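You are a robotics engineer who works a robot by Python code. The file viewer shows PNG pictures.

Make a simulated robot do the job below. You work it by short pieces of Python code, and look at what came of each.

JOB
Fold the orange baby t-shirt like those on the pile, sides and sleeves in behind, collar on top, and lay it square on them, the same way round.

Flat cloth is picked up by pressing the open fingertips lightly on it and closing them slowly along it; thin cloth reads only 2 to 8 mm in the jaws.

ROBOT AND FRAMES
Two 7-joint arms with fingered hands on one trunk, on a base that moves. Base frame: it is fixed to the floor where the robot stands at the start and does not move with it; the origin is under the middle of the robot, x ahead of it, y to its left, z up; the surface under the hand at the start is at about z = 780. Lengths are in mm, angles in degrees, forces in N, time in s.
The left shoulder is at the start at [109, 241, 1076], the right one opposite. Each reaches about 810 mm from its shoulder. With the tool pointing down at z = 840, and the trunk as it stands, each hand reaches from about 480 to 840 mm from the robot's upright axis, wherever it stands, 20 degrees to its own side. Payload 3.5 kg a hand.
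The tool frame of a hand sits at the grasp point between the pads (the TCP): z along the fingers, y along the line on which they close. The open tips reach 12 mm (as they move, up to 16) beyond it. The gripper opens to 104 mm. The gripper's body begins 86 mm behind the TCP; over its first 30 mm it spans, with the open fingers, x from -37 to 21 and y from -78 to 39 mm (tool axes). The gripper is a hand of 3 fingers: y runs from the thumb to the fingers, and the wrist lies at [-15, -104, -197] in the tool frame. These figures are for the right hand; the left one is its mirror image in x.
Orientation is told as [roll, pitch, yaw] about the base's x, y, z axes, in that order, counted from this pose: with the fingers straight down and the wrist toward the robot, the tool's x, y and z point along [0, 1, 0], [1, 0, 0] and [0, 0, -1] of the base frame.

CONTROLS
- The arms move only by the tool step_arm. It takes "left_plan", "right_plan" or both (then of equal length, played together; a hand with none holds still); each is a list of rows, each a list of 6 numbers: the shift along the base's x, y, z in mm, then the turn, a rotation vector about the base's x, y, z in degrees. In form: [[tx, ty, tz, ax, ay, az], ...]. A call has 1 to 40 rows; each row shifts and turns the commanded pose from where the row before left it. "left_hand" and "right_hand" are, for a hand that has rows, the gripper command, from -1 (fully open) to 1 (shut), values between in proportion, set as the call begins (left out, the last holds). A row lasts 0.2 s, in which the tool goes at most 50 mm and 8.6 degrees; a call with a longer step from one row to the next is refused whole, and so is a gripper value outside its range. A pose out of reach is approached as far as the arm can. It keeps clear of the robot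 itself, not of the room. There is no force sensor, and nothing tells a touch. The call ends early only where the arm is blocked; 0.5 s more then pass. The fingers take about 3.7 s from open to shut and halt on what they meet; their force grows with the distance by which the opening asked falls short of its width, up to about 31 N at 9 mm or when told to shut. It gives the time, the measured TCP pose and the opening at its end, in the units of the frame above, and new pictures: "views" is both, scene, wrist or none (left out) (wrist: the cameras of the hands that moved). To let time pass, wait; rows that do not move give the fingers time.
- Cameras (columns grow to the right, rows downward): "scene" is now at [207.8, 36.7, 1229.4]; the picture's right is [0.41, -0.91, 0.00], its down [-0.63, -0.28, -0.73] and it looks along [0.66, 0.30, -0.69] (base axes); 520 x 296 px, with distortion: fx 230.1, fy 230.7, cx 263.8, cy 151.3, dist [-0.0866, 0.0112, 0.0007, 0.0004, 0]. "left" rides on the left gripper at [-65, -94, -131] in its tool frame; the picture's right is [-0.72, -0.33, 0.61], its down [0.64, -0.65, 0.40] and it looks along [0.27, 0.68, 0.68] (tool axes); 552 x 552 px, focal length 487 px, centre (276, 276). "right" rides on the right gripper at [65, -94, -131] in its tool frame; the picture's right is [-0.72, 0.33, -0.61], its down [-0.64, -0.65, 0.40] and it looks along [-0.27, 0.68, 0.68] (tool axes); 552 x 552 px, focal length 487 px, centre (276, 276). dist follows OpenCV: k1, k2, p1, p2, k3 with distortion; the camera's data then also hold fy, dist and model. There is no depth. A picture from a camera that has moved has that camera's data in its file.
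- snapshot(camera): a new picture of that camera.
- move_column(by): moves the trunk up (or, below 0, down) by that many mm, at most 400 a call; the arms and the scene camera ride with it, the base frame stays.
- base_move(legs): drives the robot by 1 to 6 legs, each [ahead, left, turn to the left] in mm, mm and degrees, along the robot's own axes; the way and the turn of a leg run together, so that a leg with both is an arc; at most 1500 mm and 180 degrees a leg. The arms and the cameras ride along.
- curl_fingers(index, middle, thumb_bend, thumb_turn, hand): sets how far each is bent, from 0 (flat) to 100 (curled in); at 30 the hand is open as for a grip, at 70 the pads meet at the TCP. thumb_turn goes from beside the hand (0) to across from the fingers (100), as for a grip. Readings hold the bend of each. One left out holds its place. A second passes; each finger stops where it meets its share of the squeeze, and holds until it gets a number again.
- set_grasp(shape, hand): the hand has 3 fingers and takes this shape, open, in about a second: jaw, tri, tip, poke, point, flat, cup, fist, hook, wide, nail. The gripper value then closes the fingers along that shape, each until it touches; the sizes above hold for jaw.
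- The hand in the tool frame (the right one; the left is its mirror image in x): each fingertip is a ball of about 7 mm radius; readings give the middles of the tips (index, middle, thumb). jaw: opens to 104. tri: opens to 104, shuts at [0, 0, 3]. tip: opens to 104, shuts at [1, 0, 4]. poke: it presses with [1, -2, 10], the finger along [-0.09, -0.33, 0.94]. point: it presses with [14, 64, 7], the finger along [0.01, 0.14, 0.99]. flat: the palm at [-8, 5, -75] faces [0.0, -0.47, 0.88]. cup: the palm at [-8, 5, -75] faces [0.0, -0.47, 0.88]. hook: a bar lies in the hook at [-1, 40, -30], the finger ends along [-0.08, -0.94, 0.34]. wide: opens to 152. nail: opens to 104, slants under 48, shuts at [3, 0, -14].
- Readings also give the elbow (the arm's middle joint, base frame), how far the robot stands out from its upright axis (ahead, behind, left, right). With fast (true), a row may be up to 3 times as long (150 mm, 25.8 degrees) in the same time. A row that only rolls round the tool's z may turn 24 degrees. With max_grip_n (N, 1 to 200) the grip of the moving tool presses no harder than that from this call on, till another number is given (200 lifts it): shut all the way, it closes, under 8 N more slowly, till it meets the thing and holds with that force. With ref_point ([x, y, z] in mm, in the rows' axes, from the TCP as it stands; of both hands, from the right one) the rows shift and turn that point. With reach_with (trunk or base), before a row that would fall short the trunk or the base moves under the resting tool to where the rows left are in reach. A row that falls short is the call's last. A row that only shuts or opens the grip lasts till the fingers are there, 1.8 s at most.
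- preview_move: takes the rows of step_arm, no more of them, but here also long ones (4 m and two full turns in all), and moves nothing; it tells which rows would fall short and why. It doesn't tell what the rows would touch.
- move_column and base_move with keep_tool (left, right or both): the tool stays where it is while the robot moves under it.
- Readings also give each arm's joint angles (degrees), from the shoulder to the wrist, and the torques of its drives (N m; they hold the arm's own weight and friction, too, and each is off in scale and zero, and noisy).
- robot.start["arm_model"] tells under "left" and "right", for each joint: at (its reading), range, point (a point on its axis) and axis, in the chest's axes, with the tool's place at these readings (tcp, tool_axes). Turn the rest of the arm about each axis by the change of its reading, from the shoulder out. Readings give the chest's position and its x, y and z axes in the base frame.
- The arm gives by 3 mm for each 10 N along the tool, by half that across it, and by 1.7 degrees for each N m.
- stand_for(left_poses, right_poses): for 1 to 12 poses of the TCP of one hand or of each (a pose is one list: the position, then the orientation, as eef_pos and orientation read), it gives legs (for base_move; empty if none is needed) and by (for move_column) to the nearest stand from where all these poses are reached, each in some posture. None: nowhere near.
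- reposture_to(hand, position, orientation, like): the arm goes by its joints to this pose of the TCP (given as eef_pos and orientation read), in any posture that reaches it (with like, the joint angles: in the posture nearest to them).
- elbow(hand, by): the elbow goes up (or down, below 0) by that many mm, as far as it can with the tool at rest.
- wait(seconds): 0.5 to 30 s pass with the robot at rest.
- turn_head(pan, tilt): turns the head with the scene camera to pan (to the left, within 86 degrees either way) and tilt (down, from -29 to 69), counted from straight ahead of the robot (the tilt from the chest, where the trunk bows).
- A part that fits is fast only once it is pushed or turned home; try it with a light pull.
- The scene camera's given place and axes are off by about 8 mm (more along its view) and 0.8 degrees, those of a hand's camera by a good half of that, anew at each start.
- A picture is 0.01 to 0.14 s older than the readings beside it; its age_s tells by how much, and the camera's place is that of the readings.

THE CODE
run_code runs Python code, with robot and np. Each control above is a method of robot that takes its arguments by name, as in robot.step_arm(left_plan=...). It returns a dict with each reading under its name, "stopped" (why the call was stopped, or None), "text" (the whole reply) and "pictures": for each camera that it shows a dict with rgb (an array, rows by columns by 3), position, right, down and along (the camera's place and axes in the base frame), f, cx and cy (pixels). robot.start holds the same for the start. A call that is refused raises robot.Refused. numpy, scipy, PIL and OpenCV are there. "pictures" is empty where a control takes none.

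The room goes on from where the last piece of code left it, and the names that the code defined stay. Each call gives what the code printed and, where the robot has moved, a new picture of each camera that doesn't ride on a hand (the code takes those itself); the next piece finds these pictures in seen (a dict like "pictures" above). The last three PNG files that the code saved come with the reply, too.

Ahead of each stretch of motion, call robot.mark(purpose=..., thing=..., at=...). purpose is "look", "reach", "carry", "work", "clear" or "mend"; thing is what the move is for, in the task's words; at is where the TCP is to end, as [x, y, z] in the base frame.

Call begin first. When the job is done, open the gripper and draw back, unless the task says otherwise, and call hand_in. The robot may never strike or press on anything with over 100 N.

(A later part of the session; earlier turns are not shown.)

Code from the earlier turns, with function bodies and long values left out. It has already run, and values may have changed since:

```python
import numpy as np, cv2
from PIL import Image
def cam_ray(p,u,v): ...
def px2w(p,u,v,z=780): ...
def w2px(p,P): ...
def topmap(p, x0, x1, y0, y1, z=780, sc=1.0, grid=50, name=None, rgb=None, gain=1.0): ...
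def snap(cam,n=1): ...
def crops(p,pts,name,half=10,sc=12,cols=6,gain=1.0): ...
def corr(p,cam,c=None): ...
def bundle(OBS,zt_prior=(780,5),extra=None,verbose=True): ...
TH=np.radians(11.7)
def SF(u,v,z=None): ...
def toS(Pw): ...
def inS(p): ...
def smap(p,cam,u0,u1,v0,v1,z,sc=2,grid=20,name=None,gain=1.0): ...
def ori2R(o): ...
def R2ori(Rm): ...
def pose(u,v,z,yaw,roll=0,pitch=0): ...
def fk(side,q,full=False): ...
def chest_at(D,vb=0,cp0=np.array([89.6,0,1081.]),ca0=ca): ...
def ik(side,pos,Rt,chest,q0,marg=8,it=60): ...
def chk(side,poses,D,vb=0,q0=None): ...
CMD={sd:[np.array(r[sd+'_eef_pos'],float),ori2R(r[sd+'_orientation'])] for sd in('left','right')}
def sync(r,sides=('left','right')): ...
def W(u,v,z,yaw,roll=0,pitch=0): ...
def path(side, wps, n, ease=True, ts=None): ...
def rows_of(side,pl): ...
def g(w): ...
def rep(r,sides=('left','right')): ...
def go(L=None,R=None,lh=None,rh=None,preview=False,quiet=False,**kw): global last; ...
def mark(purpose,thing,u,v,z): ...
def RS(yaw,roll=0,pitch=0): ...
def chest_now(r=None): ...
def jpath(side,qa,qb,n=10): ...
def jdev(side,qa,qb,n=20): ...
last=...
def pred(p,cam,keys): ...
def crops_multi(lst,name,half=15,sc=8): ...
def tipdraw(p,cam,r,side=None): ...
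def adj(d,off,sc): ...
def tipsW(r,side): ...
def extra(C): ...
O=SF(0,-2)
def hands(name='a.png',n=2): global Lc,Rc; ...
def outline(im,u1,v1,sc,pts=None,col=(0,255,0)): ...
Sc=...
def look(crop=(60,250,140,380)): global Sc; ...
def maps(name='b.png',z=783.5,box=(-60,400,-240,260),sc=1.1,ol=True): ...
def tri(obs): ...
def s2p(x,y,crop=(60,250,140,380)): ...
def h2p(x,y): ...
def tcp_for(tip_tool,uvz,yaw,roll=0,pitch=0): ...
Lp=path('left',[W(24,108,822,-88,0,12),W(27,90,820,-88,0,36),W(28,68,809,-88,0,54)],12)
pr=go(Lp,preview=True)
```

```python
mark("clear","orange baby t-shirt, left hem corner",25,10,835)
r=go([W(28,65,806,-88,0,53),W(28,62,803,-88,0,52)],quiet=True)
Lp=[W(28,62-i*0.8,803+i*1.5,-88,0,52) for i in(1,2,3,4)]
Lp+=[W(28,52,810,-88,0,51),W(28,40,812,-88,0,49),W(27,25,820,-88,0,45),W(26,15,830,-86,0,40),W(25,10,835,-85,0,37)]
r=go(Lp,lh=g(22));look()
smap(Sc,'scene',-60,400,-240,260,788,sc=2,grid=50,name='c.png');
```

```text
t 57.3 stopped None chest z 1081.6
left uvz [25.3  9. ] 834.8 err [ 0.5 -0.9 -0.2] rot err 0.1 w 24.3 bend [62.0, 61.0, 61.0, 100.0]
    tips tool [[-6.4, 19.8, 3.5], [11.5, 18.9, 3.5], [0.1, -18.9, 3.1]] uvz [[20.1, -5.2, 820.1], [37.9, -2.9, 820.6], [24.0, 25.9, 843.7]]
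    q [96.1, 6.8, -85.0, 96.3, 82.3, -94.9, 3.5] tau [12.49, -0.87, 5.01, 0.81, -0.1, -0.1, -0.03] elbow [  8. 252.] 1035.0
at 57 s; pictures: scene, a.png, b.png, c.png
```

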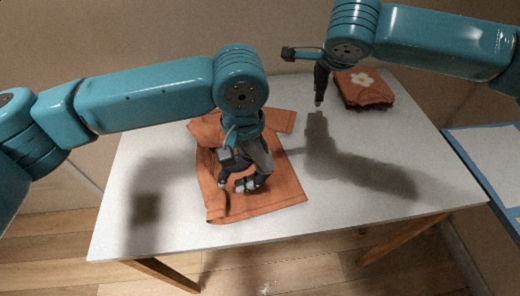

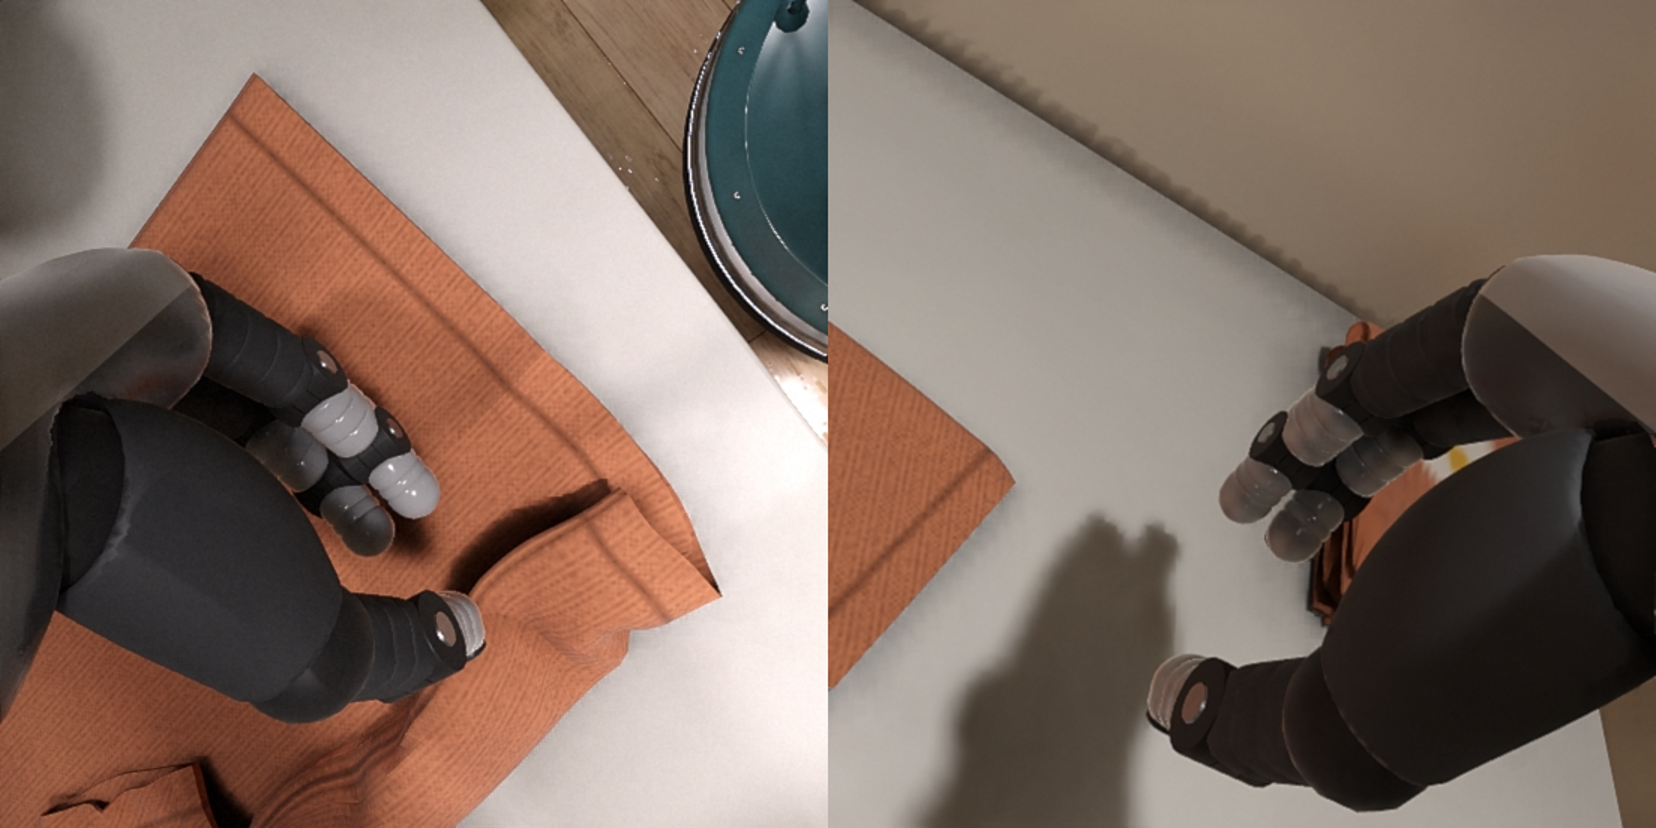

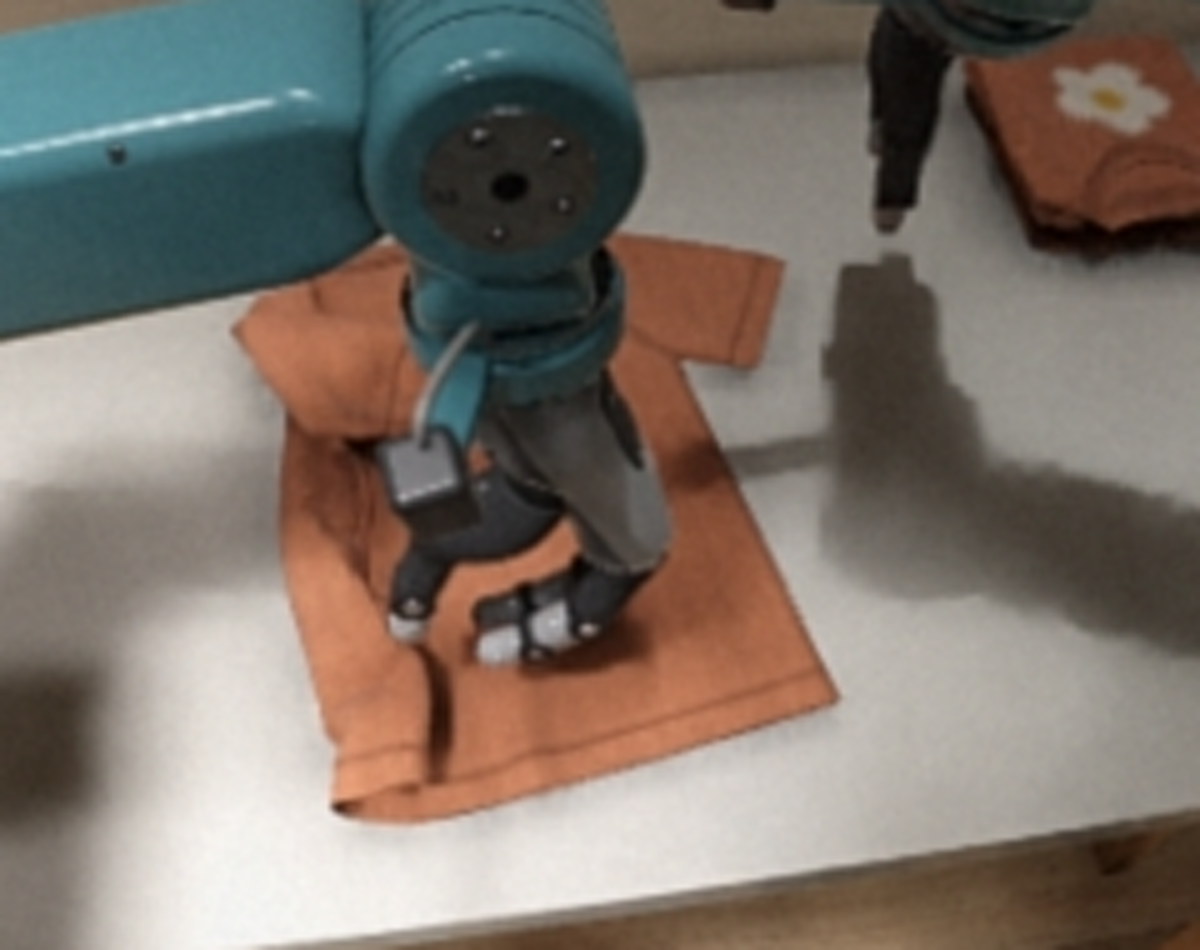

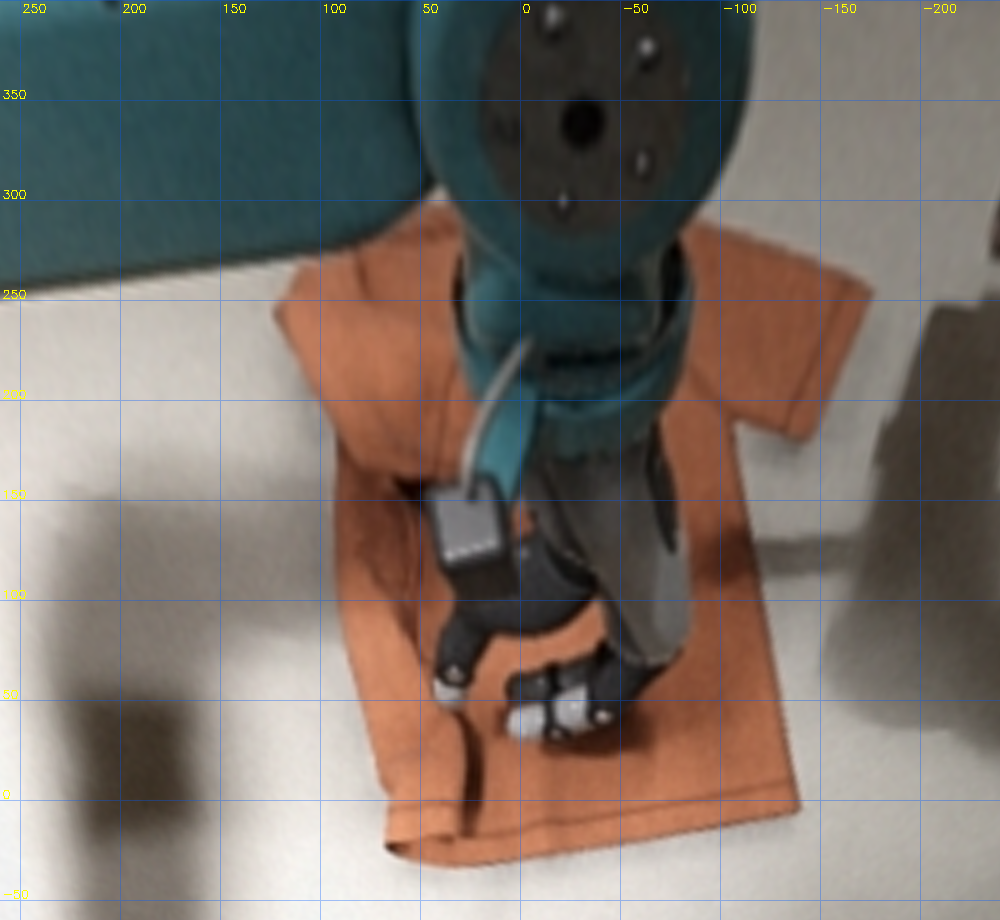

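```python
mark("clear","orange baby t-shirt, left side",190,130,900)
Lp=path('left',[W(40,30,880,-78,0,22),W(190,130,900,-45,0,0)],11)
pr=go(Lp,preview=True)
if 'every row is in reach' in pr['text']:
    r=go(Lp);look()
    smap(Sc,'scene',-60,400,-240,260,788,sc=2,grid=50,name='c.png');
```

```text
left_plan 11 max step 30.0 6.5
every row is in reach
left fingertips at the last pose, as now bent (base frame): [[653.0, 412.0, 896.0], [662.0, 426.0, 896.0], [624.0, 438.0, 897.0]]
t 59.9 stopped None chest z 1081.5
left uvz [190.1 129.7] 899.5 err [ 0.2 -0.3 -0.5] rot err 0.3 w 24.3 bend [62.0, 61.0, 61.0, 100.0]
    tips tool [[-6.4, 19.8, 3.5], [11.5, 18.9, 3.5], [0.1, -18.9, 3.1]] uvz [[199.6, 111.2, 895.9], [211.6, 124.4, 895.9], [176.9, 143.2, 896.5]]
    q [90.7, 40.2, -67.1, 98.9, 75.1, -69.0, 10.3] tau [12.54, 1.43, 5.7, 1.38, -0.31, 0.52, 0.06] elbow [-50. 418.] 1029.0
at 60 s; pictures: scene, a.png, b.png, c.png
```

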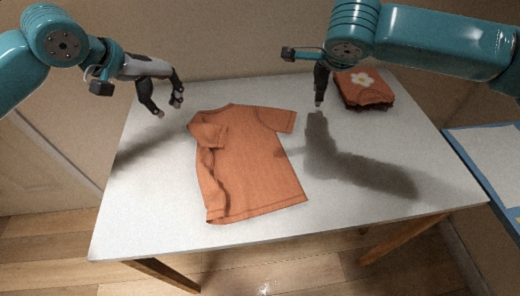

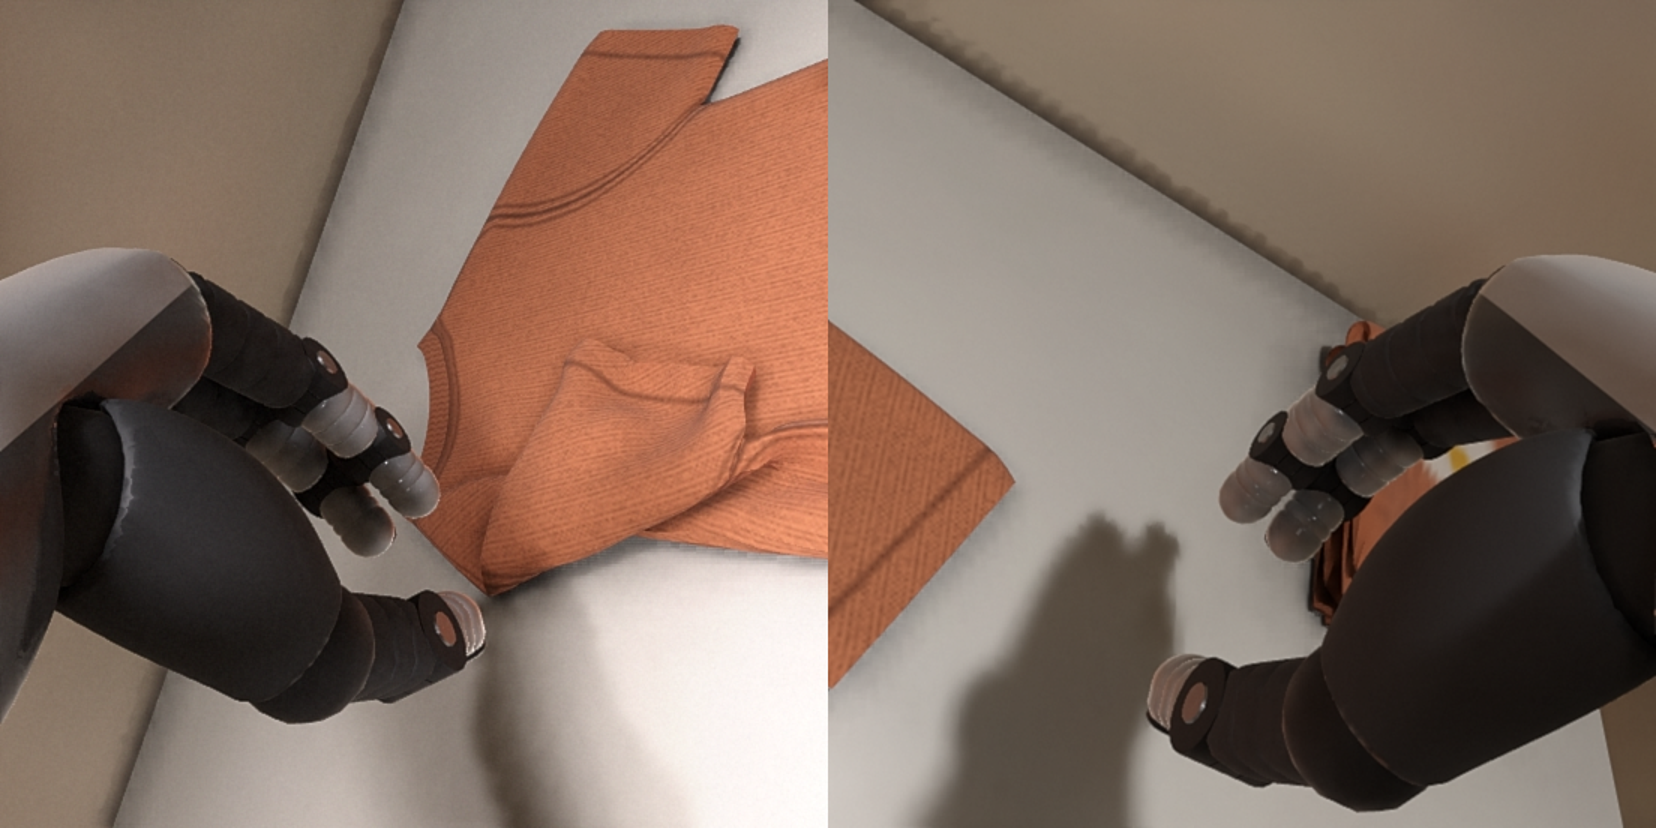

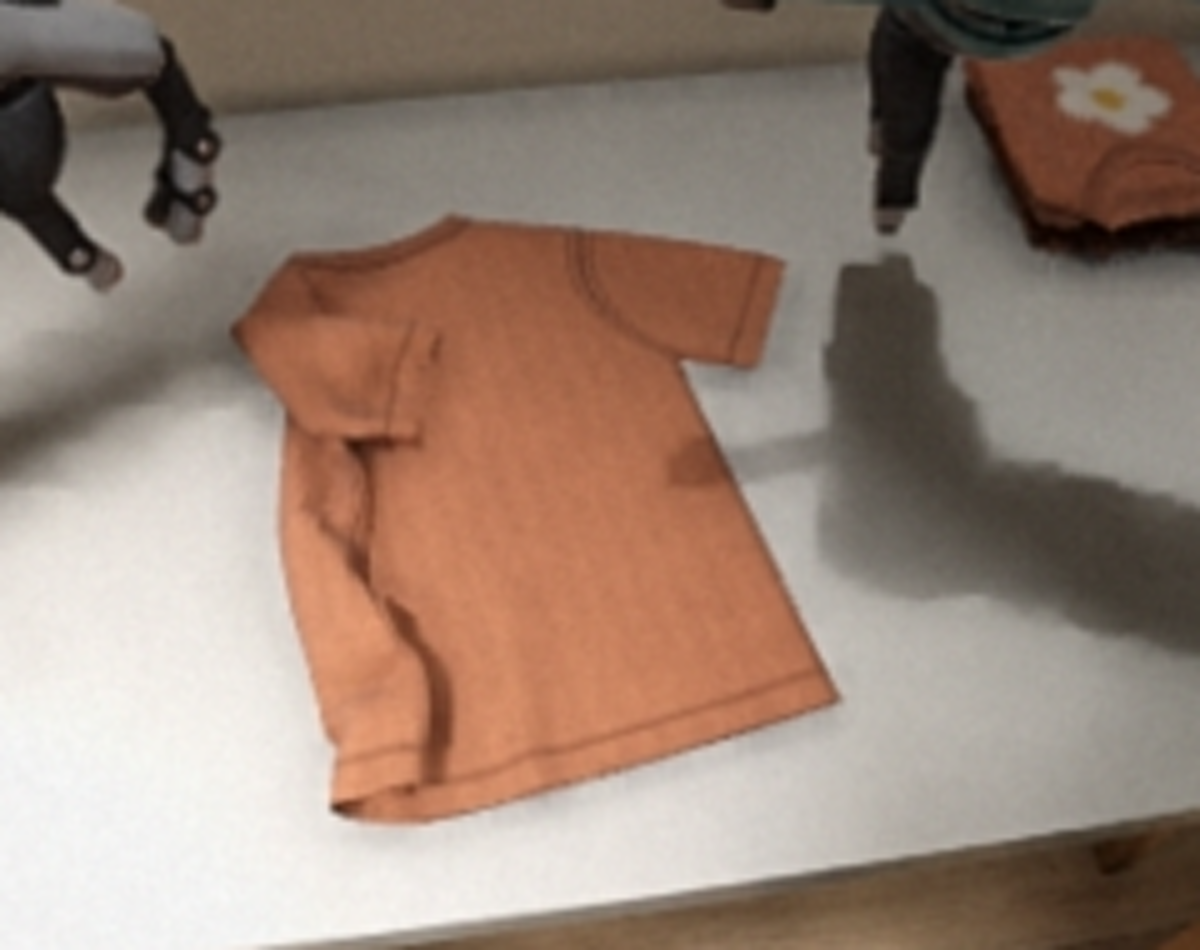

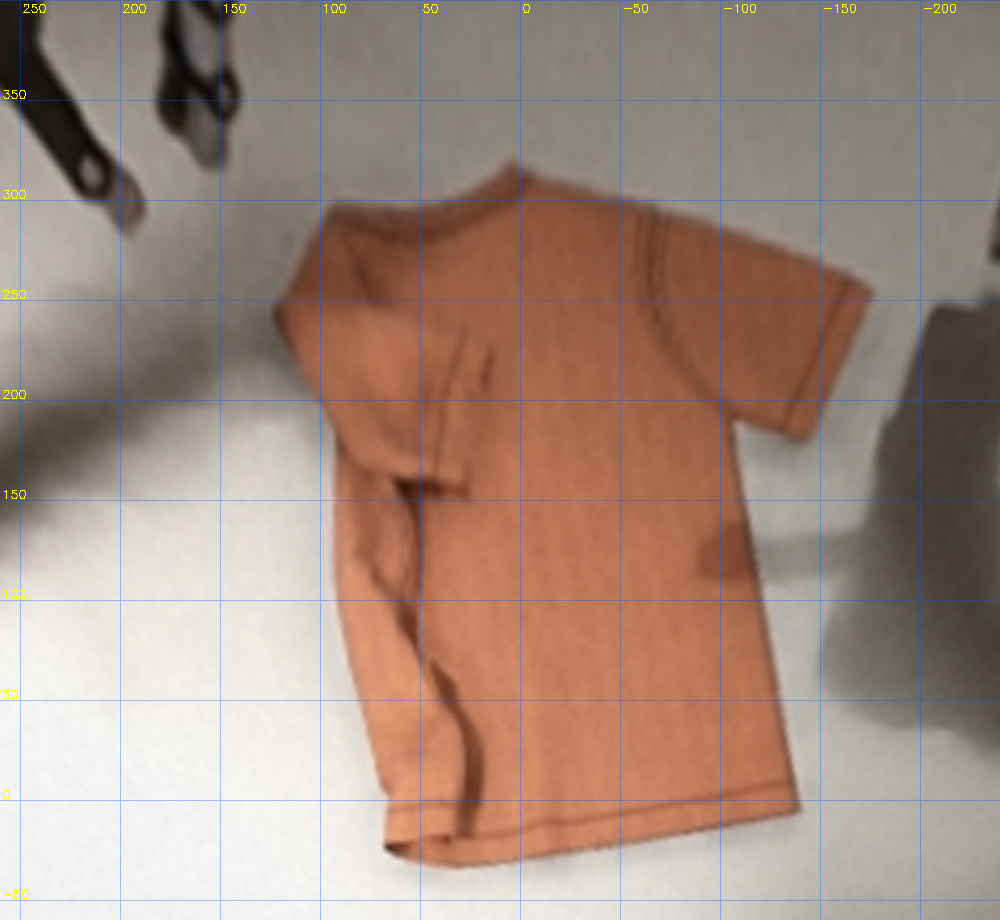

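```python
O0=O.copy();TH0=TH
def setframe(o,th):
    global O,TH
    O=np.array(o,float);TH=th
ref={'hemR':(0,-133.7),'pitR':(204,-134.8),'slRlo':(188.5,-170.7),'slRhi':(260.7,-216),'colR':(355,-45)}
cur={'hemR':s2p(841,701),'pitR':s2p(681,359),'slRlo':s2p(756,370),'slRhi':s2p(785,261),'colR':s2p(454,212)}
A=np.array([ref[k] for k in ref]);B=np.array([px2w(corr(Sc,'scene'),*cur[k],783.5)[:2] for k in ref])
a=A-A.mean(0);b=B-B.mean(0);th=np.arctan2((a[:,0]*b[:,1]-a[:,1]*b[:,0]).sum(),(a*b).sum())
Rm=np.array([[np.cos(th),-np.sin(th)],[np.sin(th),np.cos(th)]]);o=B.mean(0)-Rm@A.mean(0)
print(np.degrees(th-TH0),toS(o),(B-(A@Rm.T+o)).round(1))
setframe(o,th)
ims=[]
for p_,c,z in((Sc,'scene',783.5),(Sc,'scene',797),(Lc,'left',797)):
    im=outline(smap(p_,c,-40,400,-230,130,z,sc=1.6,grid=50),400,130,1.6)
    outline(im,400,130,1.6,[(0,73),(340,73),(340,-73),(0,-73)],(255,255,255));ims.append(im)
Image.fromarray(np.hstack(ims)).save('c.png')
print('shoulder bulge',tri([(Sc,'scene',s2p(232,332)),(Lc,'left',h2p(490,597))]))
print('cuff lo',tri([(Sc,'scene',s2p(423,440)),(Lc,'left',h2p(745,357))]))
print('cuff hi',tri([(Sc,'scene',s2p(445,325)),(Lc,'left',h2p(585,340))]))
print('colR',tri([(Sc,'scene',s2p(454,212)),(Lc,'left',h2p(417,347))]))
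print('slRhi',tri([(Sc,'scene',s2p(785,261)),(Rc,'right',h2p(1015,482))]))
```

```text
9.358255147435061 [-30.30599645  -8.74187516] [[ 4.7  0.1]
 [ 1.2  0.7]
 [-2.1  1.2]
 [-2.8  0.6]
 [-1.1 -2.5]]
shoulder bulge (array([291.3,  85.8, 786.5]), [0.0, 0.0])
cuff lo (array([189.8,   1.9, 789. ]), [2.2, 2.2])
cuff hi (array([254.5, -21.5, 792.3]), [1.7, 1.7])
colR (array([357.4, -47.4, 779.4]), [0.5, 0.5])
slRhi (array([ 258.9, -216.3,  782.8]), [1.4, 1.4])
at 60 s; pictures: c.png
```

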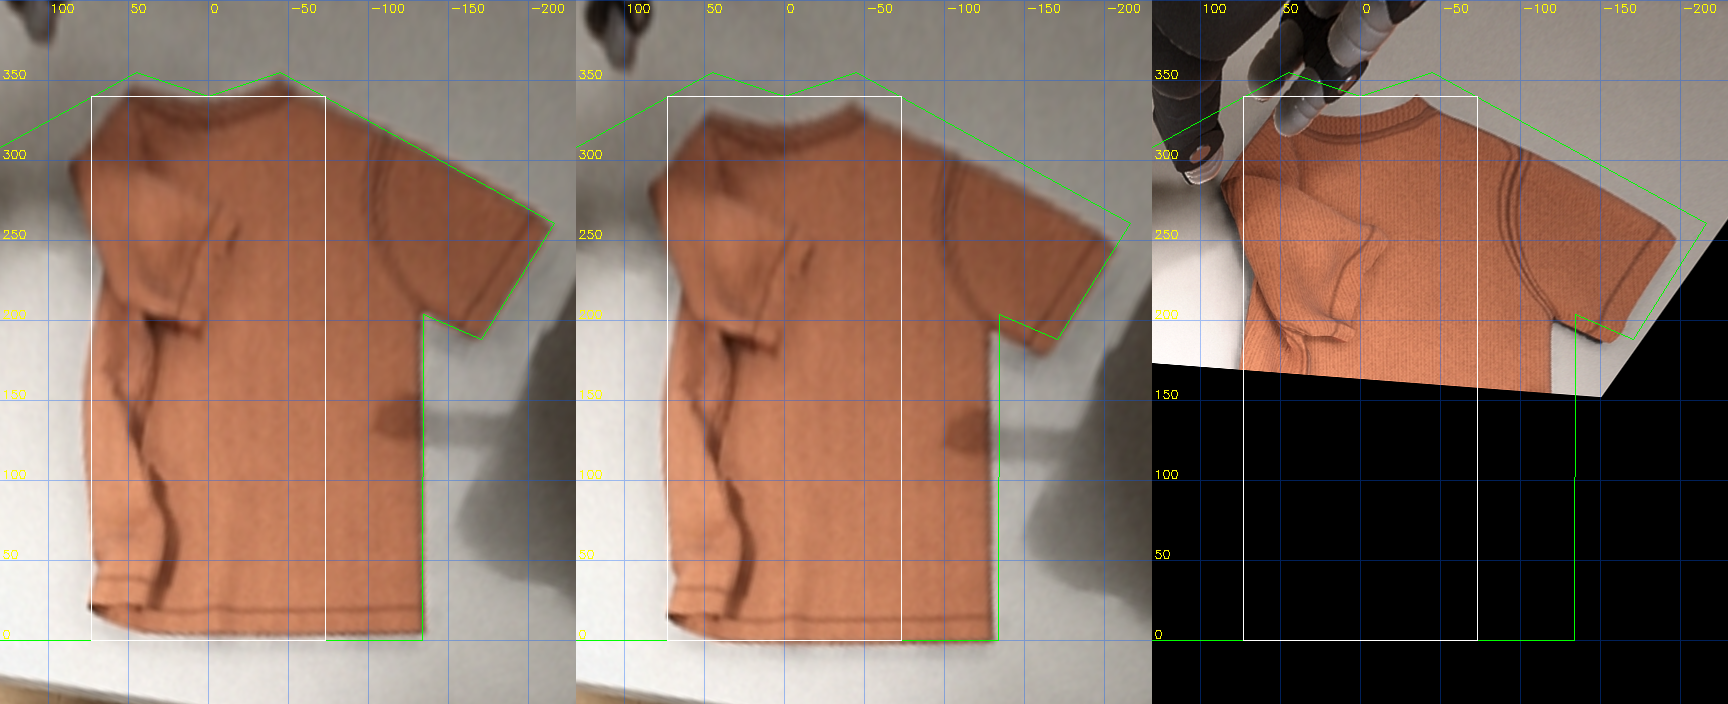

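```python
def chk(side,poses,q0=None,chest=None):
    q=np.array(last[side+'_joint angles'] if q0 is None else q0,float);c=chest or chest_now()
    for ps in poses:
        q,e,el=ik(side,SF(*ps[:3]),RS(*ps[3:]),c,q)
        print(side,ps,'err %.1f'%e,q.round(0),'elbow',toS(el).round(0),el[2].round(0))
print('robot in frame',toS(last['robot x, y, heading'][:2]))
chk('right',[(245,-30,815,70,0,-30),(248,0,808,70,0,-30),(255,70,915,80,0,0),(262,-50,808,70,0,-35),(250,-195,793,80,0,0),(255,-73,910,80,0,10),(258,55,810,80,0,40),(258,55,810,60,0,30)])
print()
chk('right',[(250,-195,793,-30,0,0),(255,-73,910,0,-15,0),(258,55,810,25,-40,0)])
print()
chk('right',[(250,-195,793,45,0,0),(255,-73,910,50,-10,10),(258,55,810,55,-20,25)])
```

```text
robot in frame [-359.18314098   71.82151933]
right (245, -30, 815, 70, 0, -30) err 0.0 [ 74.  25. -64.  70. 116. -47. -64.] elbow [ -61. -327.] 943.0
right (248, 0, 808, 70, 0, -30) err 0.0 [ 74.  21. -65.  68. 115. -44. -63.] elbow [ -52. -308.] 939.0
right (255, 70, 915, 80, 0, 0) err 0.0 [104.  -6. -77.  39. 106. -71. -47.] elbow [  10. -173.] 1080.0
right (262, -50, 808, 70, 0, -35) err 0.0 [ 70.  22. -54.  60. 119. -53. -76.] elbow [ -62. -311.] 926.0
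right (250, -195, 793, 80, 0, 0) err 0.0 [ 88.  23. -69.  45. 105. -77. -75.] elbow [ -32. -321.] 1005.0
right (255, -73, 910, 80, 0, 10) err 0.0 [103.   9. -74.  48.  99. -83. -51.] elbow [   3. -250.] 1077.0
right (258, 55, 810, 80, 0, 40) err 50.0 [ 99. -23. -90.  24.  84. -83. -42.] elbow [ -8. -83.] 1053.0
right (258, 55, 810, 60, 0, 30) err 28.5 [100. -23. -90.  18.  90. -77. -29.] elbow [ -8. -83.] 1054.0

right (250, -195, 793, -30, 0, 0) err 0.0 [ 98.  30. -97.  89.  47. -77.  89.] elbow [ -42. -351.] 1041.0
right (255, -73, 910, 0, -15, 0) err 0.0 [111.  13. -94.  85.  57. -83.  60.] elbow [  -4. -270.] 1110.0
right (258, 55, 810, 25, -40, 0) err 0.0 [ 101.  -14. -108.   67.   40.  -78.   48.] elbow [   4. -129.] 1050.0

right (250, -195, 793, 45, 0, 0) err 0.0 [ 85.  37. -74.  75.  88. -55. -23.] elbow [ -74. -380.] 1000.0
right (255, -73, 910, 50, -10, 10) err 0.0 [104.  18. -80.  75.  80. -72.  -6.] elbow [ -11. -296.] 1078.0
right (258, 55, 810, 55, -20, 25) err 0.0 [ 98. -17. -91.  41.  70. -72. -14.] elbow [   1. -115.] 1047.0
at 60 s; pictures: none, as the robot has not moved
```

```python
thR=[0,-25.8,2.6]
mark("mend","orange baby t-shirt, left sleeve lies short",240,-25,815)
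Rp=path('right',[W(232,-130,870,30,0,-15),tcp_for(thR,(231,-50,798),70,0,-30)],16)
pr=go(R=Rp,preview=True)
if 'every row is in reach' in pr['text']:
    r=go(R=Rp);look()
    Image.fromarray(cv2.resize(Rc['rgb'][200:480,100:380],None,fx=4,fy=4,interpolation=cv2.INTER_CUBIC)).save('c.png')
```

```text
right_plan 16 max step 18.8 9.8
every row is in reach
right fingertips at the last pose, as now bent (base frame): [[679.0, 327.0, 823.0], [696.0, 328.0, 823.0], [686.0, 282.0, 798.0]]
Traceback (most recent call last):
  File "code40", line 7, in <module>
    r=go(R=Rp);look()
  File "code10", line 46, in go
    r=robot.step_arm(**a,**kw);last=r
Refused: row 6 steps farther than a row can; nothing moved
at 60 s; pictures: scene
```

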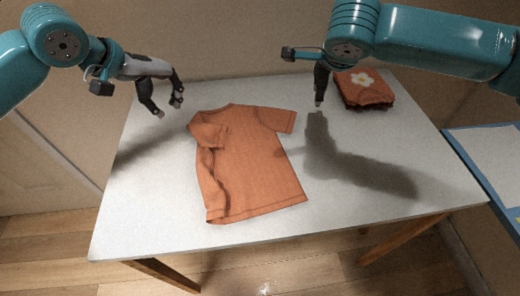

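```python
Rp=path('right',[W(232,-130,870,30,0,-15),tcp_for(thR,(231,-50,798),70,0,-30)],19)
Lp=path('left',[W(230,215,900,-50,0,0)],19)
pr=go(Lp,Rp,preview=True)
if 'every row is in reach' in pr['text']:
    r=go(Lp,Rp);look()
    Image.fromarray(cv2.resize(Rc['rgb'][200:480,100:380],None,fx=4,fy=4,interpolation=cv2.INTER_CUBIC)).save('c.png')
```

```text
left_plan 19 max step 8.2 0.3
right_plan 19 max step 15.8 8.2
every row is in reach
left fingertips at the last pose, as now bent (base frame): [[604.0, 515.0, 896.0], [612.0, 530.0, 896.0], [573.0, 539.0, 897.0]]
right fingertips at the last pose, as now bent (base frame): [[679.0, 327.0, 823.0], [696.0, 328.0, 823.0], [686.0, 283.0, 798.0]]
t 64.7 stopped None chest z 1081.0
left uvz [229.9 214.4] 899.0 err [ 0.1 -0.6 -1. ] rot err 0.3 w 24.3 bend [62.0, 61.0, 61.0, 100.0]
    tips tool [[-6.4, 19.8, 3.5], [11.5, 18.9, 3.5], [0.1, -18.9, 3.1]] uvz [[237.8, 195.1, 895.5], [250.9, 207.4, 895.6], [217.8, 228.9, 895.9]]
    q [85.6, 59.0, -61.9, 107.1, 81.2, -67.1, 4.4] tau [10.81, 1.93, 5.75, 0.91, -0.16, 0.49, 0.09] elbow [ -9. 506.] 1032.0
right uvz [238.4 -31.1] 814.3 err [ 0.4 -0.7  1.1] rot err 0.3 w 35.7 bend [56.0, 56.0, 56.0, 100.0]
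    tips tool [[6.1, 24.9, 3.9], [-10.3, 26.2, 3.6], [0.0, -25.8, 2.5]] uvz [[240.6, -6.9, 823.4], [256.3, -11.5, 824.4], [231.2, -50.9, 799.2]]
    q [77.3, 27.9, -71.5, 72.3, 124.0, -42.0, -67.0] tau [13.04, 0.53, 6.27, 4.08, 0.7, 0.2, -0.03] elbow [ -61. -339.] 957.0
at 65 s; pictures: scene, a.png, b.png, c.png
```

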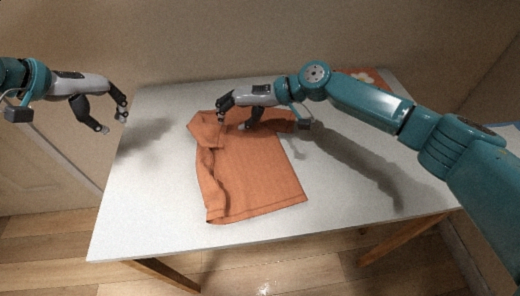

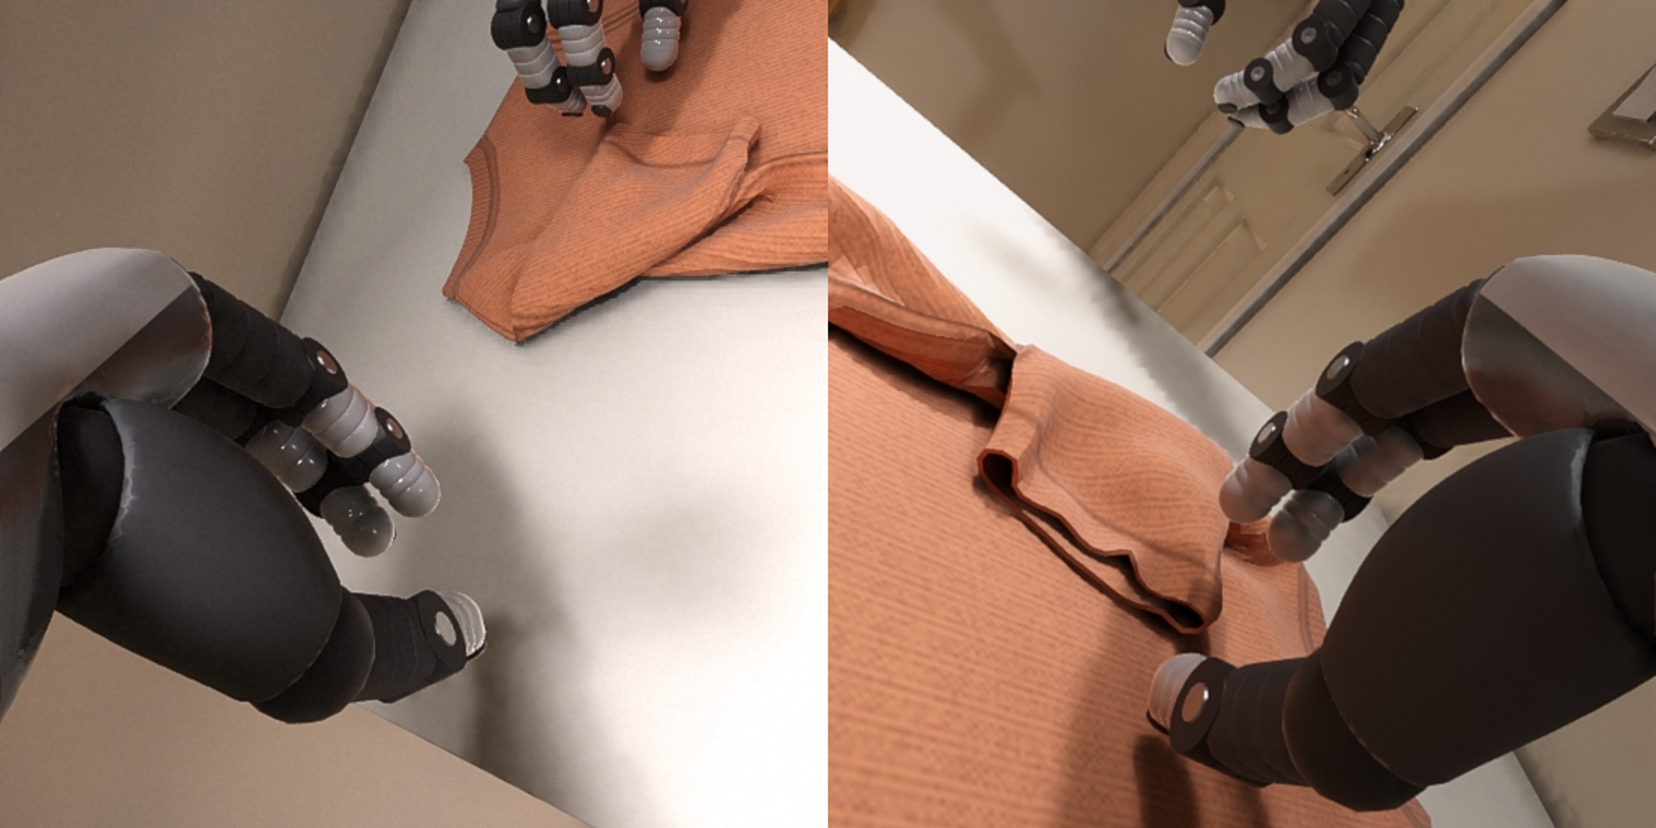

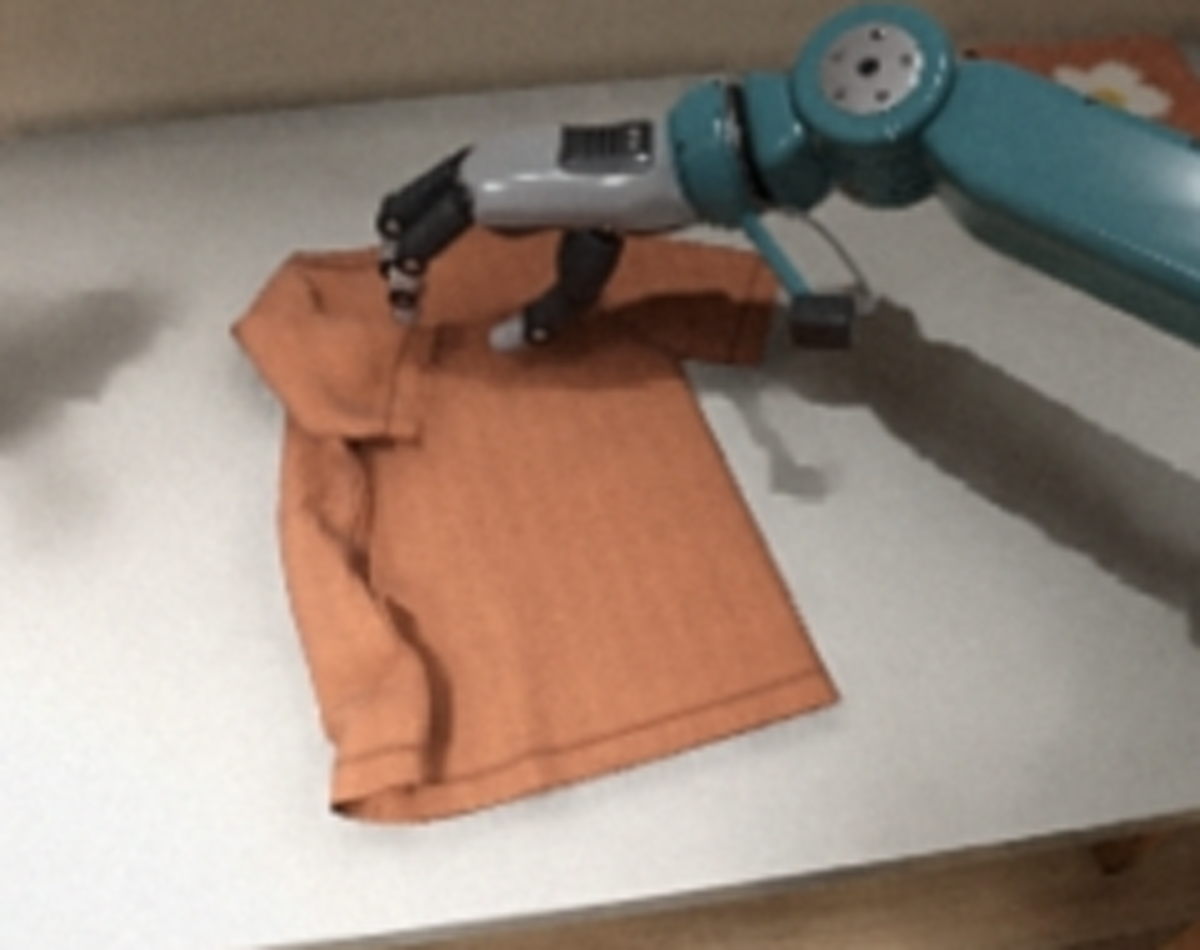

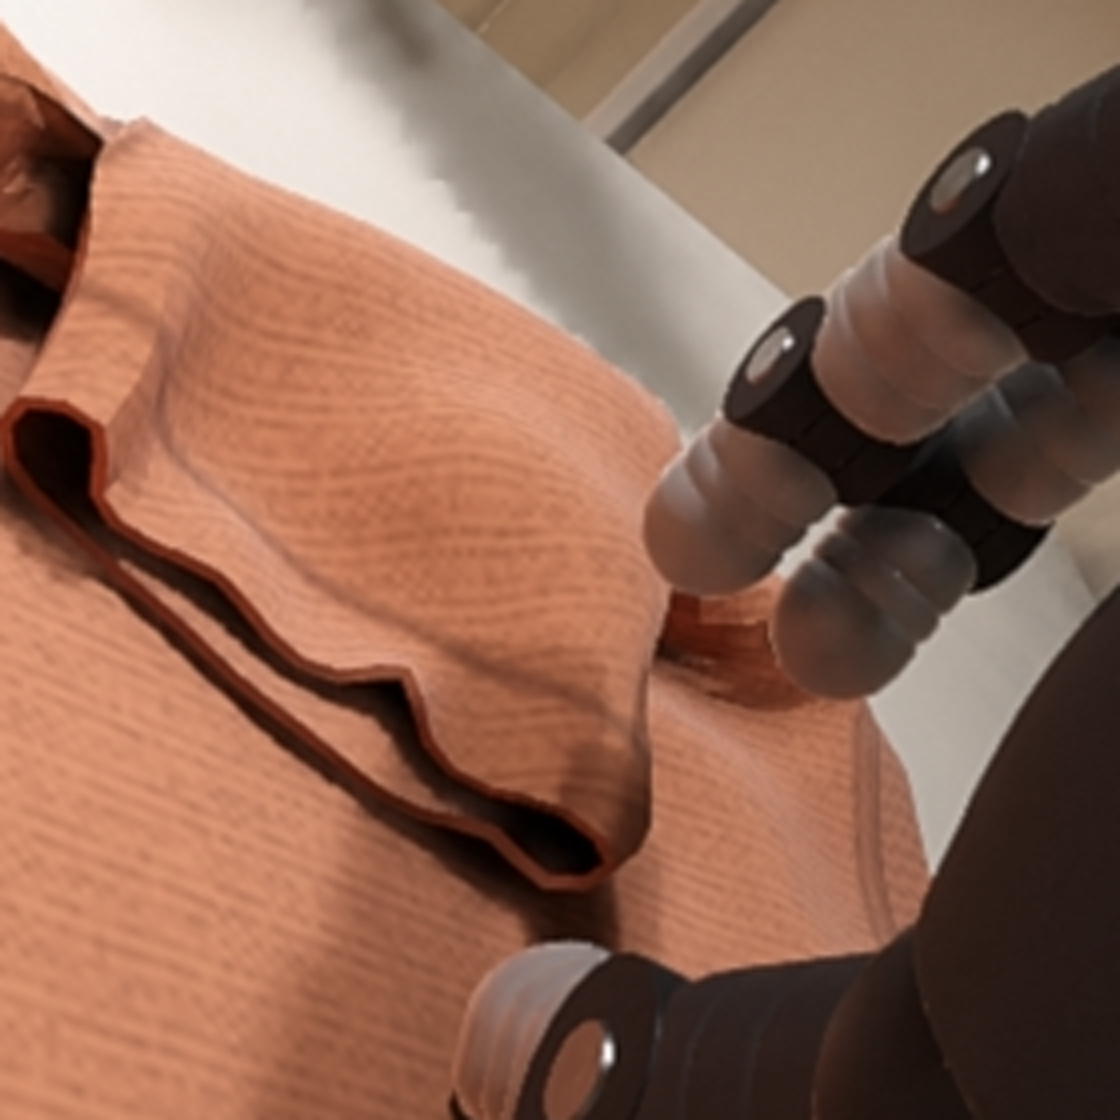

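```python
c1=tri([(Rc,'right',h2p(1200,628)),(Lc,'left',h2p(614,120)),(Sc,'scene',s2p(445,325))]);print(c1)
c2=tri([(Rc,'right',h2p(990,455)),(Lc,'left',h2p(753,120))]);print(c2)
for xy in[(1130,551),(1120,590),(1170,618),(1160,500),(1200,540)]:
    print(xy,[(z,toS(px2w(corr(Rc,'right'),*h2p(*xy),z)).round(0).tolist()) for z in(785,790,795,800,805)])
```

```text
(array([252.2, -21.5, 794.6]), [1.5, 0.3, 1.5])
(array([189.6,   5.1, 794.1]), [0.4, 0.4])
(1130, 551) [(785, [241.0, 9.0]), (790, [235.0, 2.0]), (795, [229.0, -6.0]), (800, [223.0, -14.0]), (805, [218.0, -21.0])]
(1120, 590) [(785, [234.0, -9.0]), (790, [229.0, -15.0]), (795, [223.0, -22.0]), (800, [218.0, -29.0]), (805, [212.0, -36.0])]
(1170, 618) [(785, [251.0, -11.0]), (790, [245.0, -17.0]), (795, [239.0, -24.0]), (800, [232.0, -31.0]), (805, [226.0, -37.0])]
(1160, 500) [(785, [261.0, 44.0]), (790, [254.0, 35.0]), (795, [247.0, 25.0]), (800, [241.0, 16.0]), (805, [234.0, 6.0])]
(1200, 540) [(785, [277.0, 34.0]), (790, [269.0, 25.0]), (795, [262.0, 16.0]), (800, [254.0, 7.0]), (805, [246.0, -2.0])]
at 65 s; pictures: none, as the robot has not moved
```

```python
mark("mend","orange baby t-shirt, left cuff",247,-4,798)
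Rp=path('right',[tcp_for(thR,(235,-38,792),70,0,-26),tcp_for(thR,(241,-21,791),70,0,-24)],6)
r=go(R=Rp)
p0=np.r_[toS(CMD['right'][0]),CMD['right'][0][2]];p1=np.array([247,-4,797.5]);print(p0)
Rp=[W(*(p0+(p1-p0)*min(i+1,6)/6),70,0,-24) for i in range(8)]
r=go(R=Rp,rh=1);look()
```

```text
t 66.4 stopped None chest z 1081.2
right uvz [248.7  -0.5] 804.5 err [ 0.3 -0.6  0.6] rot err 0.4 w 35.7 bend [56.0, 56.0, 56.0, 100.0]
    tips tool [[6.1, 24.9, 3.9], [-10.3, 26.2, 3.6], [0.0, -25.8, 2.5]] uvz [[251.2, 24.4, 811.2], [267.0, 19.9, 811.9], [241.1, -21.7, 791.6]]
    q [82.9, 21.7, -78.8, 67.5, 120.5, -40.6, -60.4] tau [13.24, 0.0, 6.6, 2.91, 0.56, 0.35, 0.06] elbow [ -37. -311.] 975.0
[2.48699543e+02 1.54320375e-01 8.03869024e+02]
t 68.5 stopped None chest z 1081.3
right uvz [247.2  -5.1] 798.2 err [ 0.6 -1.   0.7] rot err 0.5 w 0.0 bend [70.0, 71.0, 70.0, 100.0]
    tips tool [[5.7, 3.2, 3.5], [-10.2, 0.7, 3.5], [-0.7, -5.2, 3.0]] uvz [[243.3, 0.9, 796.4], [257.5, -6.6, 795.2], [246.6, -8.6, 793.3]]
    q [81.9, 22.1, -78.3, 67.4, 120.6, -40.8, -61.5] tau [13.68, -0.06, 6.82, 3.0, 0.57, 0.36, 0.06] elbow [ -39. -313.] 971.0
at 69 s; pictures: scene, a.png, b.png
```

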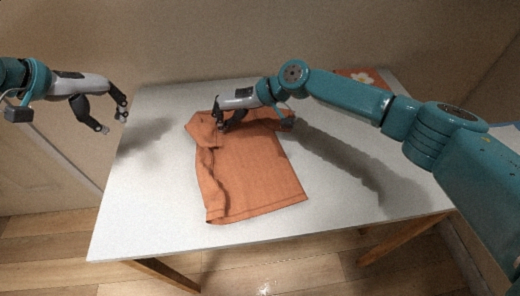

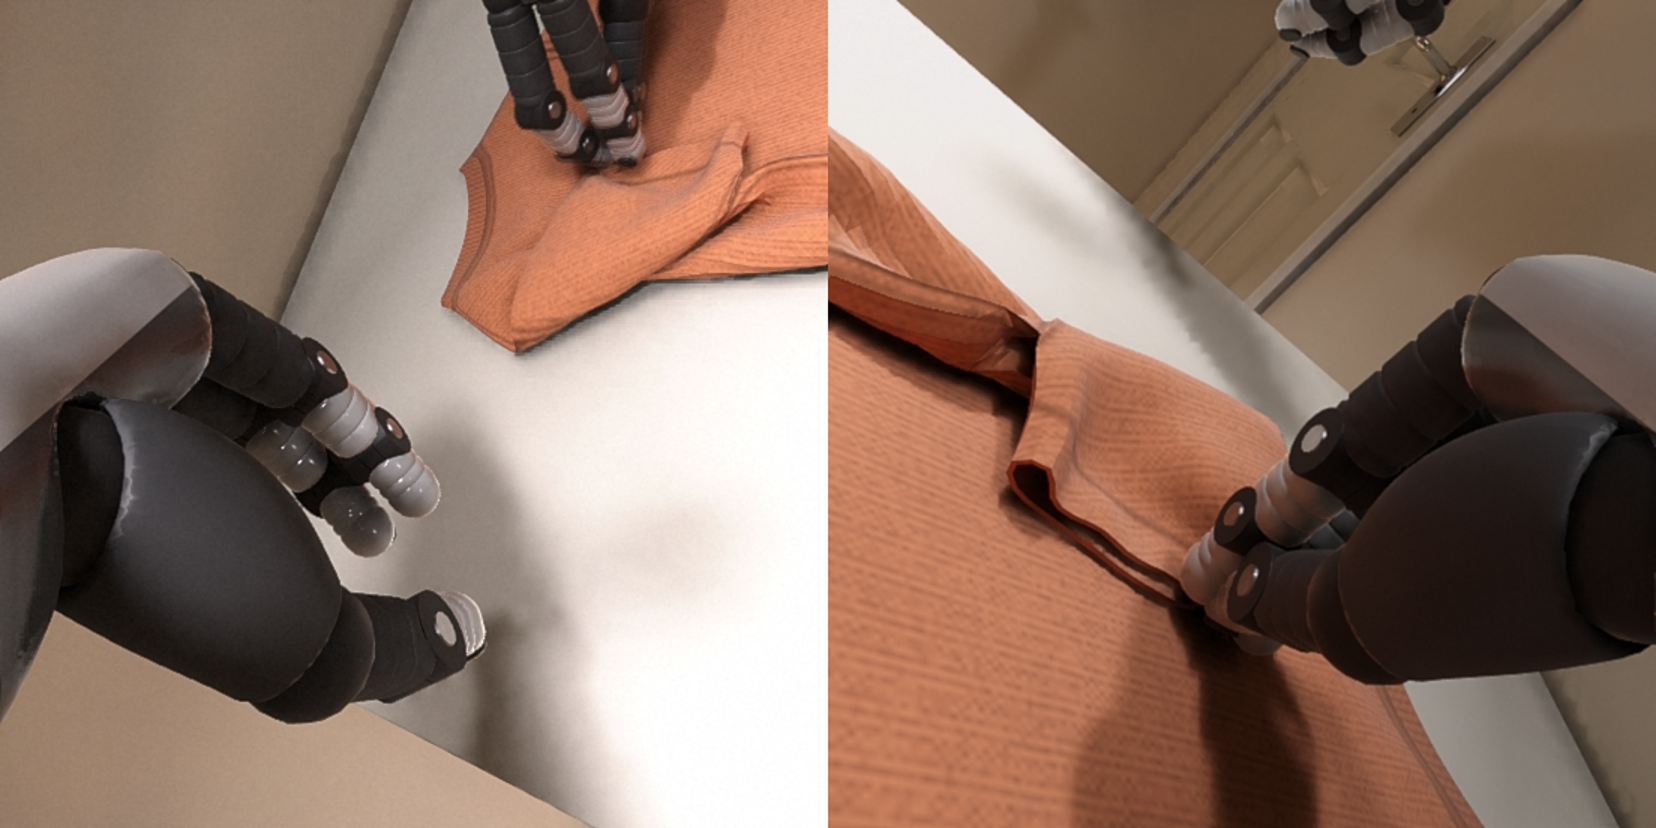

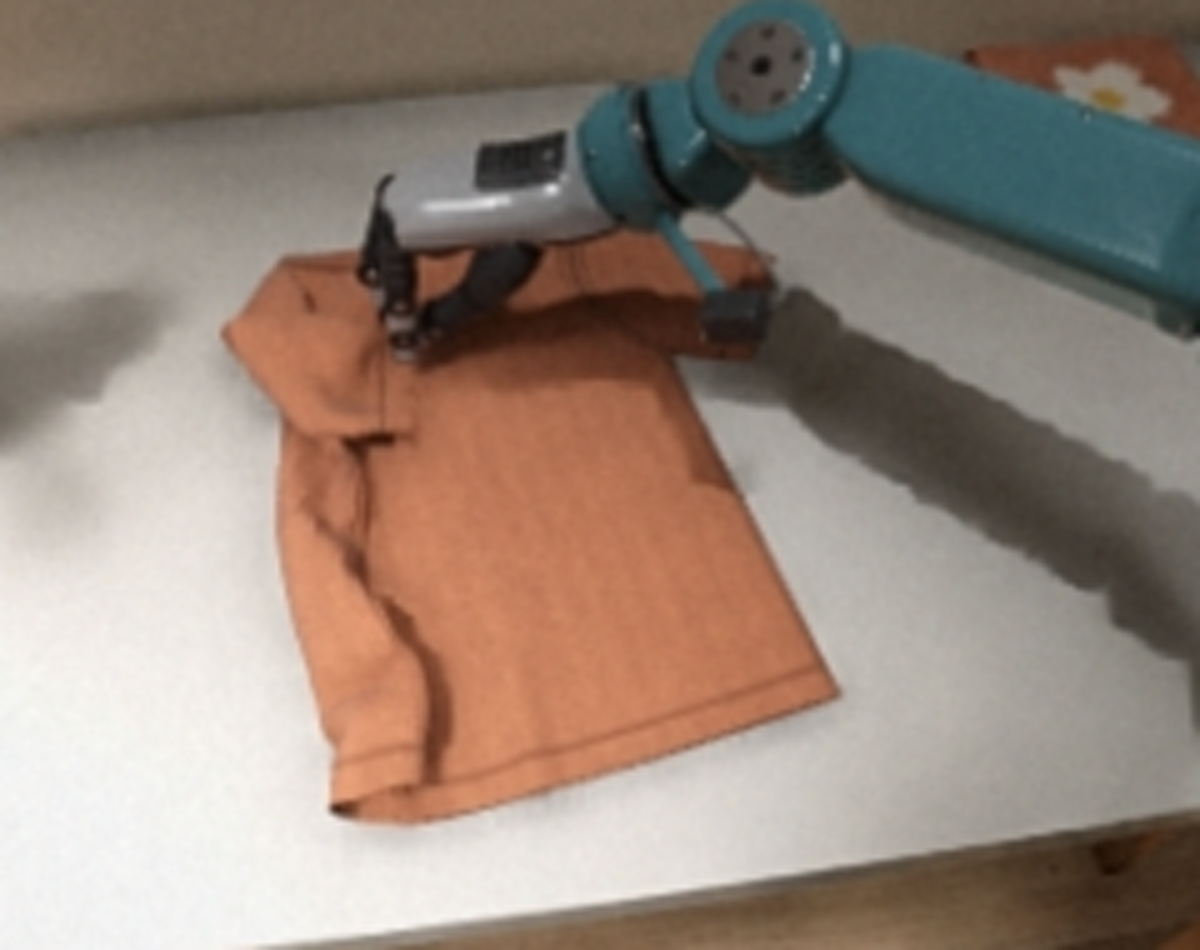

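```python
r=go(R=path('right',[W(252,-2,818,70,0,-22)],4));hands()
```

```text
t 70.1 stopped None chest z 1081.2
right uvz [253.   -2.4] 818.7 err [ 1.1 -0.   0.7] rot err 0.3 w 0.0 bend [68.0, 71.0, 70.0, 100.0]
    tips tool [[6.4, 4.8, 5.4], [-11.3, 1.4, 3.4], [-0.4, -2.2, 3.1]] uvz [[249.2, 5.8, 815.5], [264.5, -3.8, 816.0], [253.1, -3.4, 815.0]]
    q [85.8, 21.1, -79.7, 67.1, 118.7, -42.3, -56.5] tau [14.08, -0.39, 6.8, 2.48, 0.63, 0.33, 0.06] elbow [ -31. -309.] 988.0
at 72 s; pictures: scene, a.png
```

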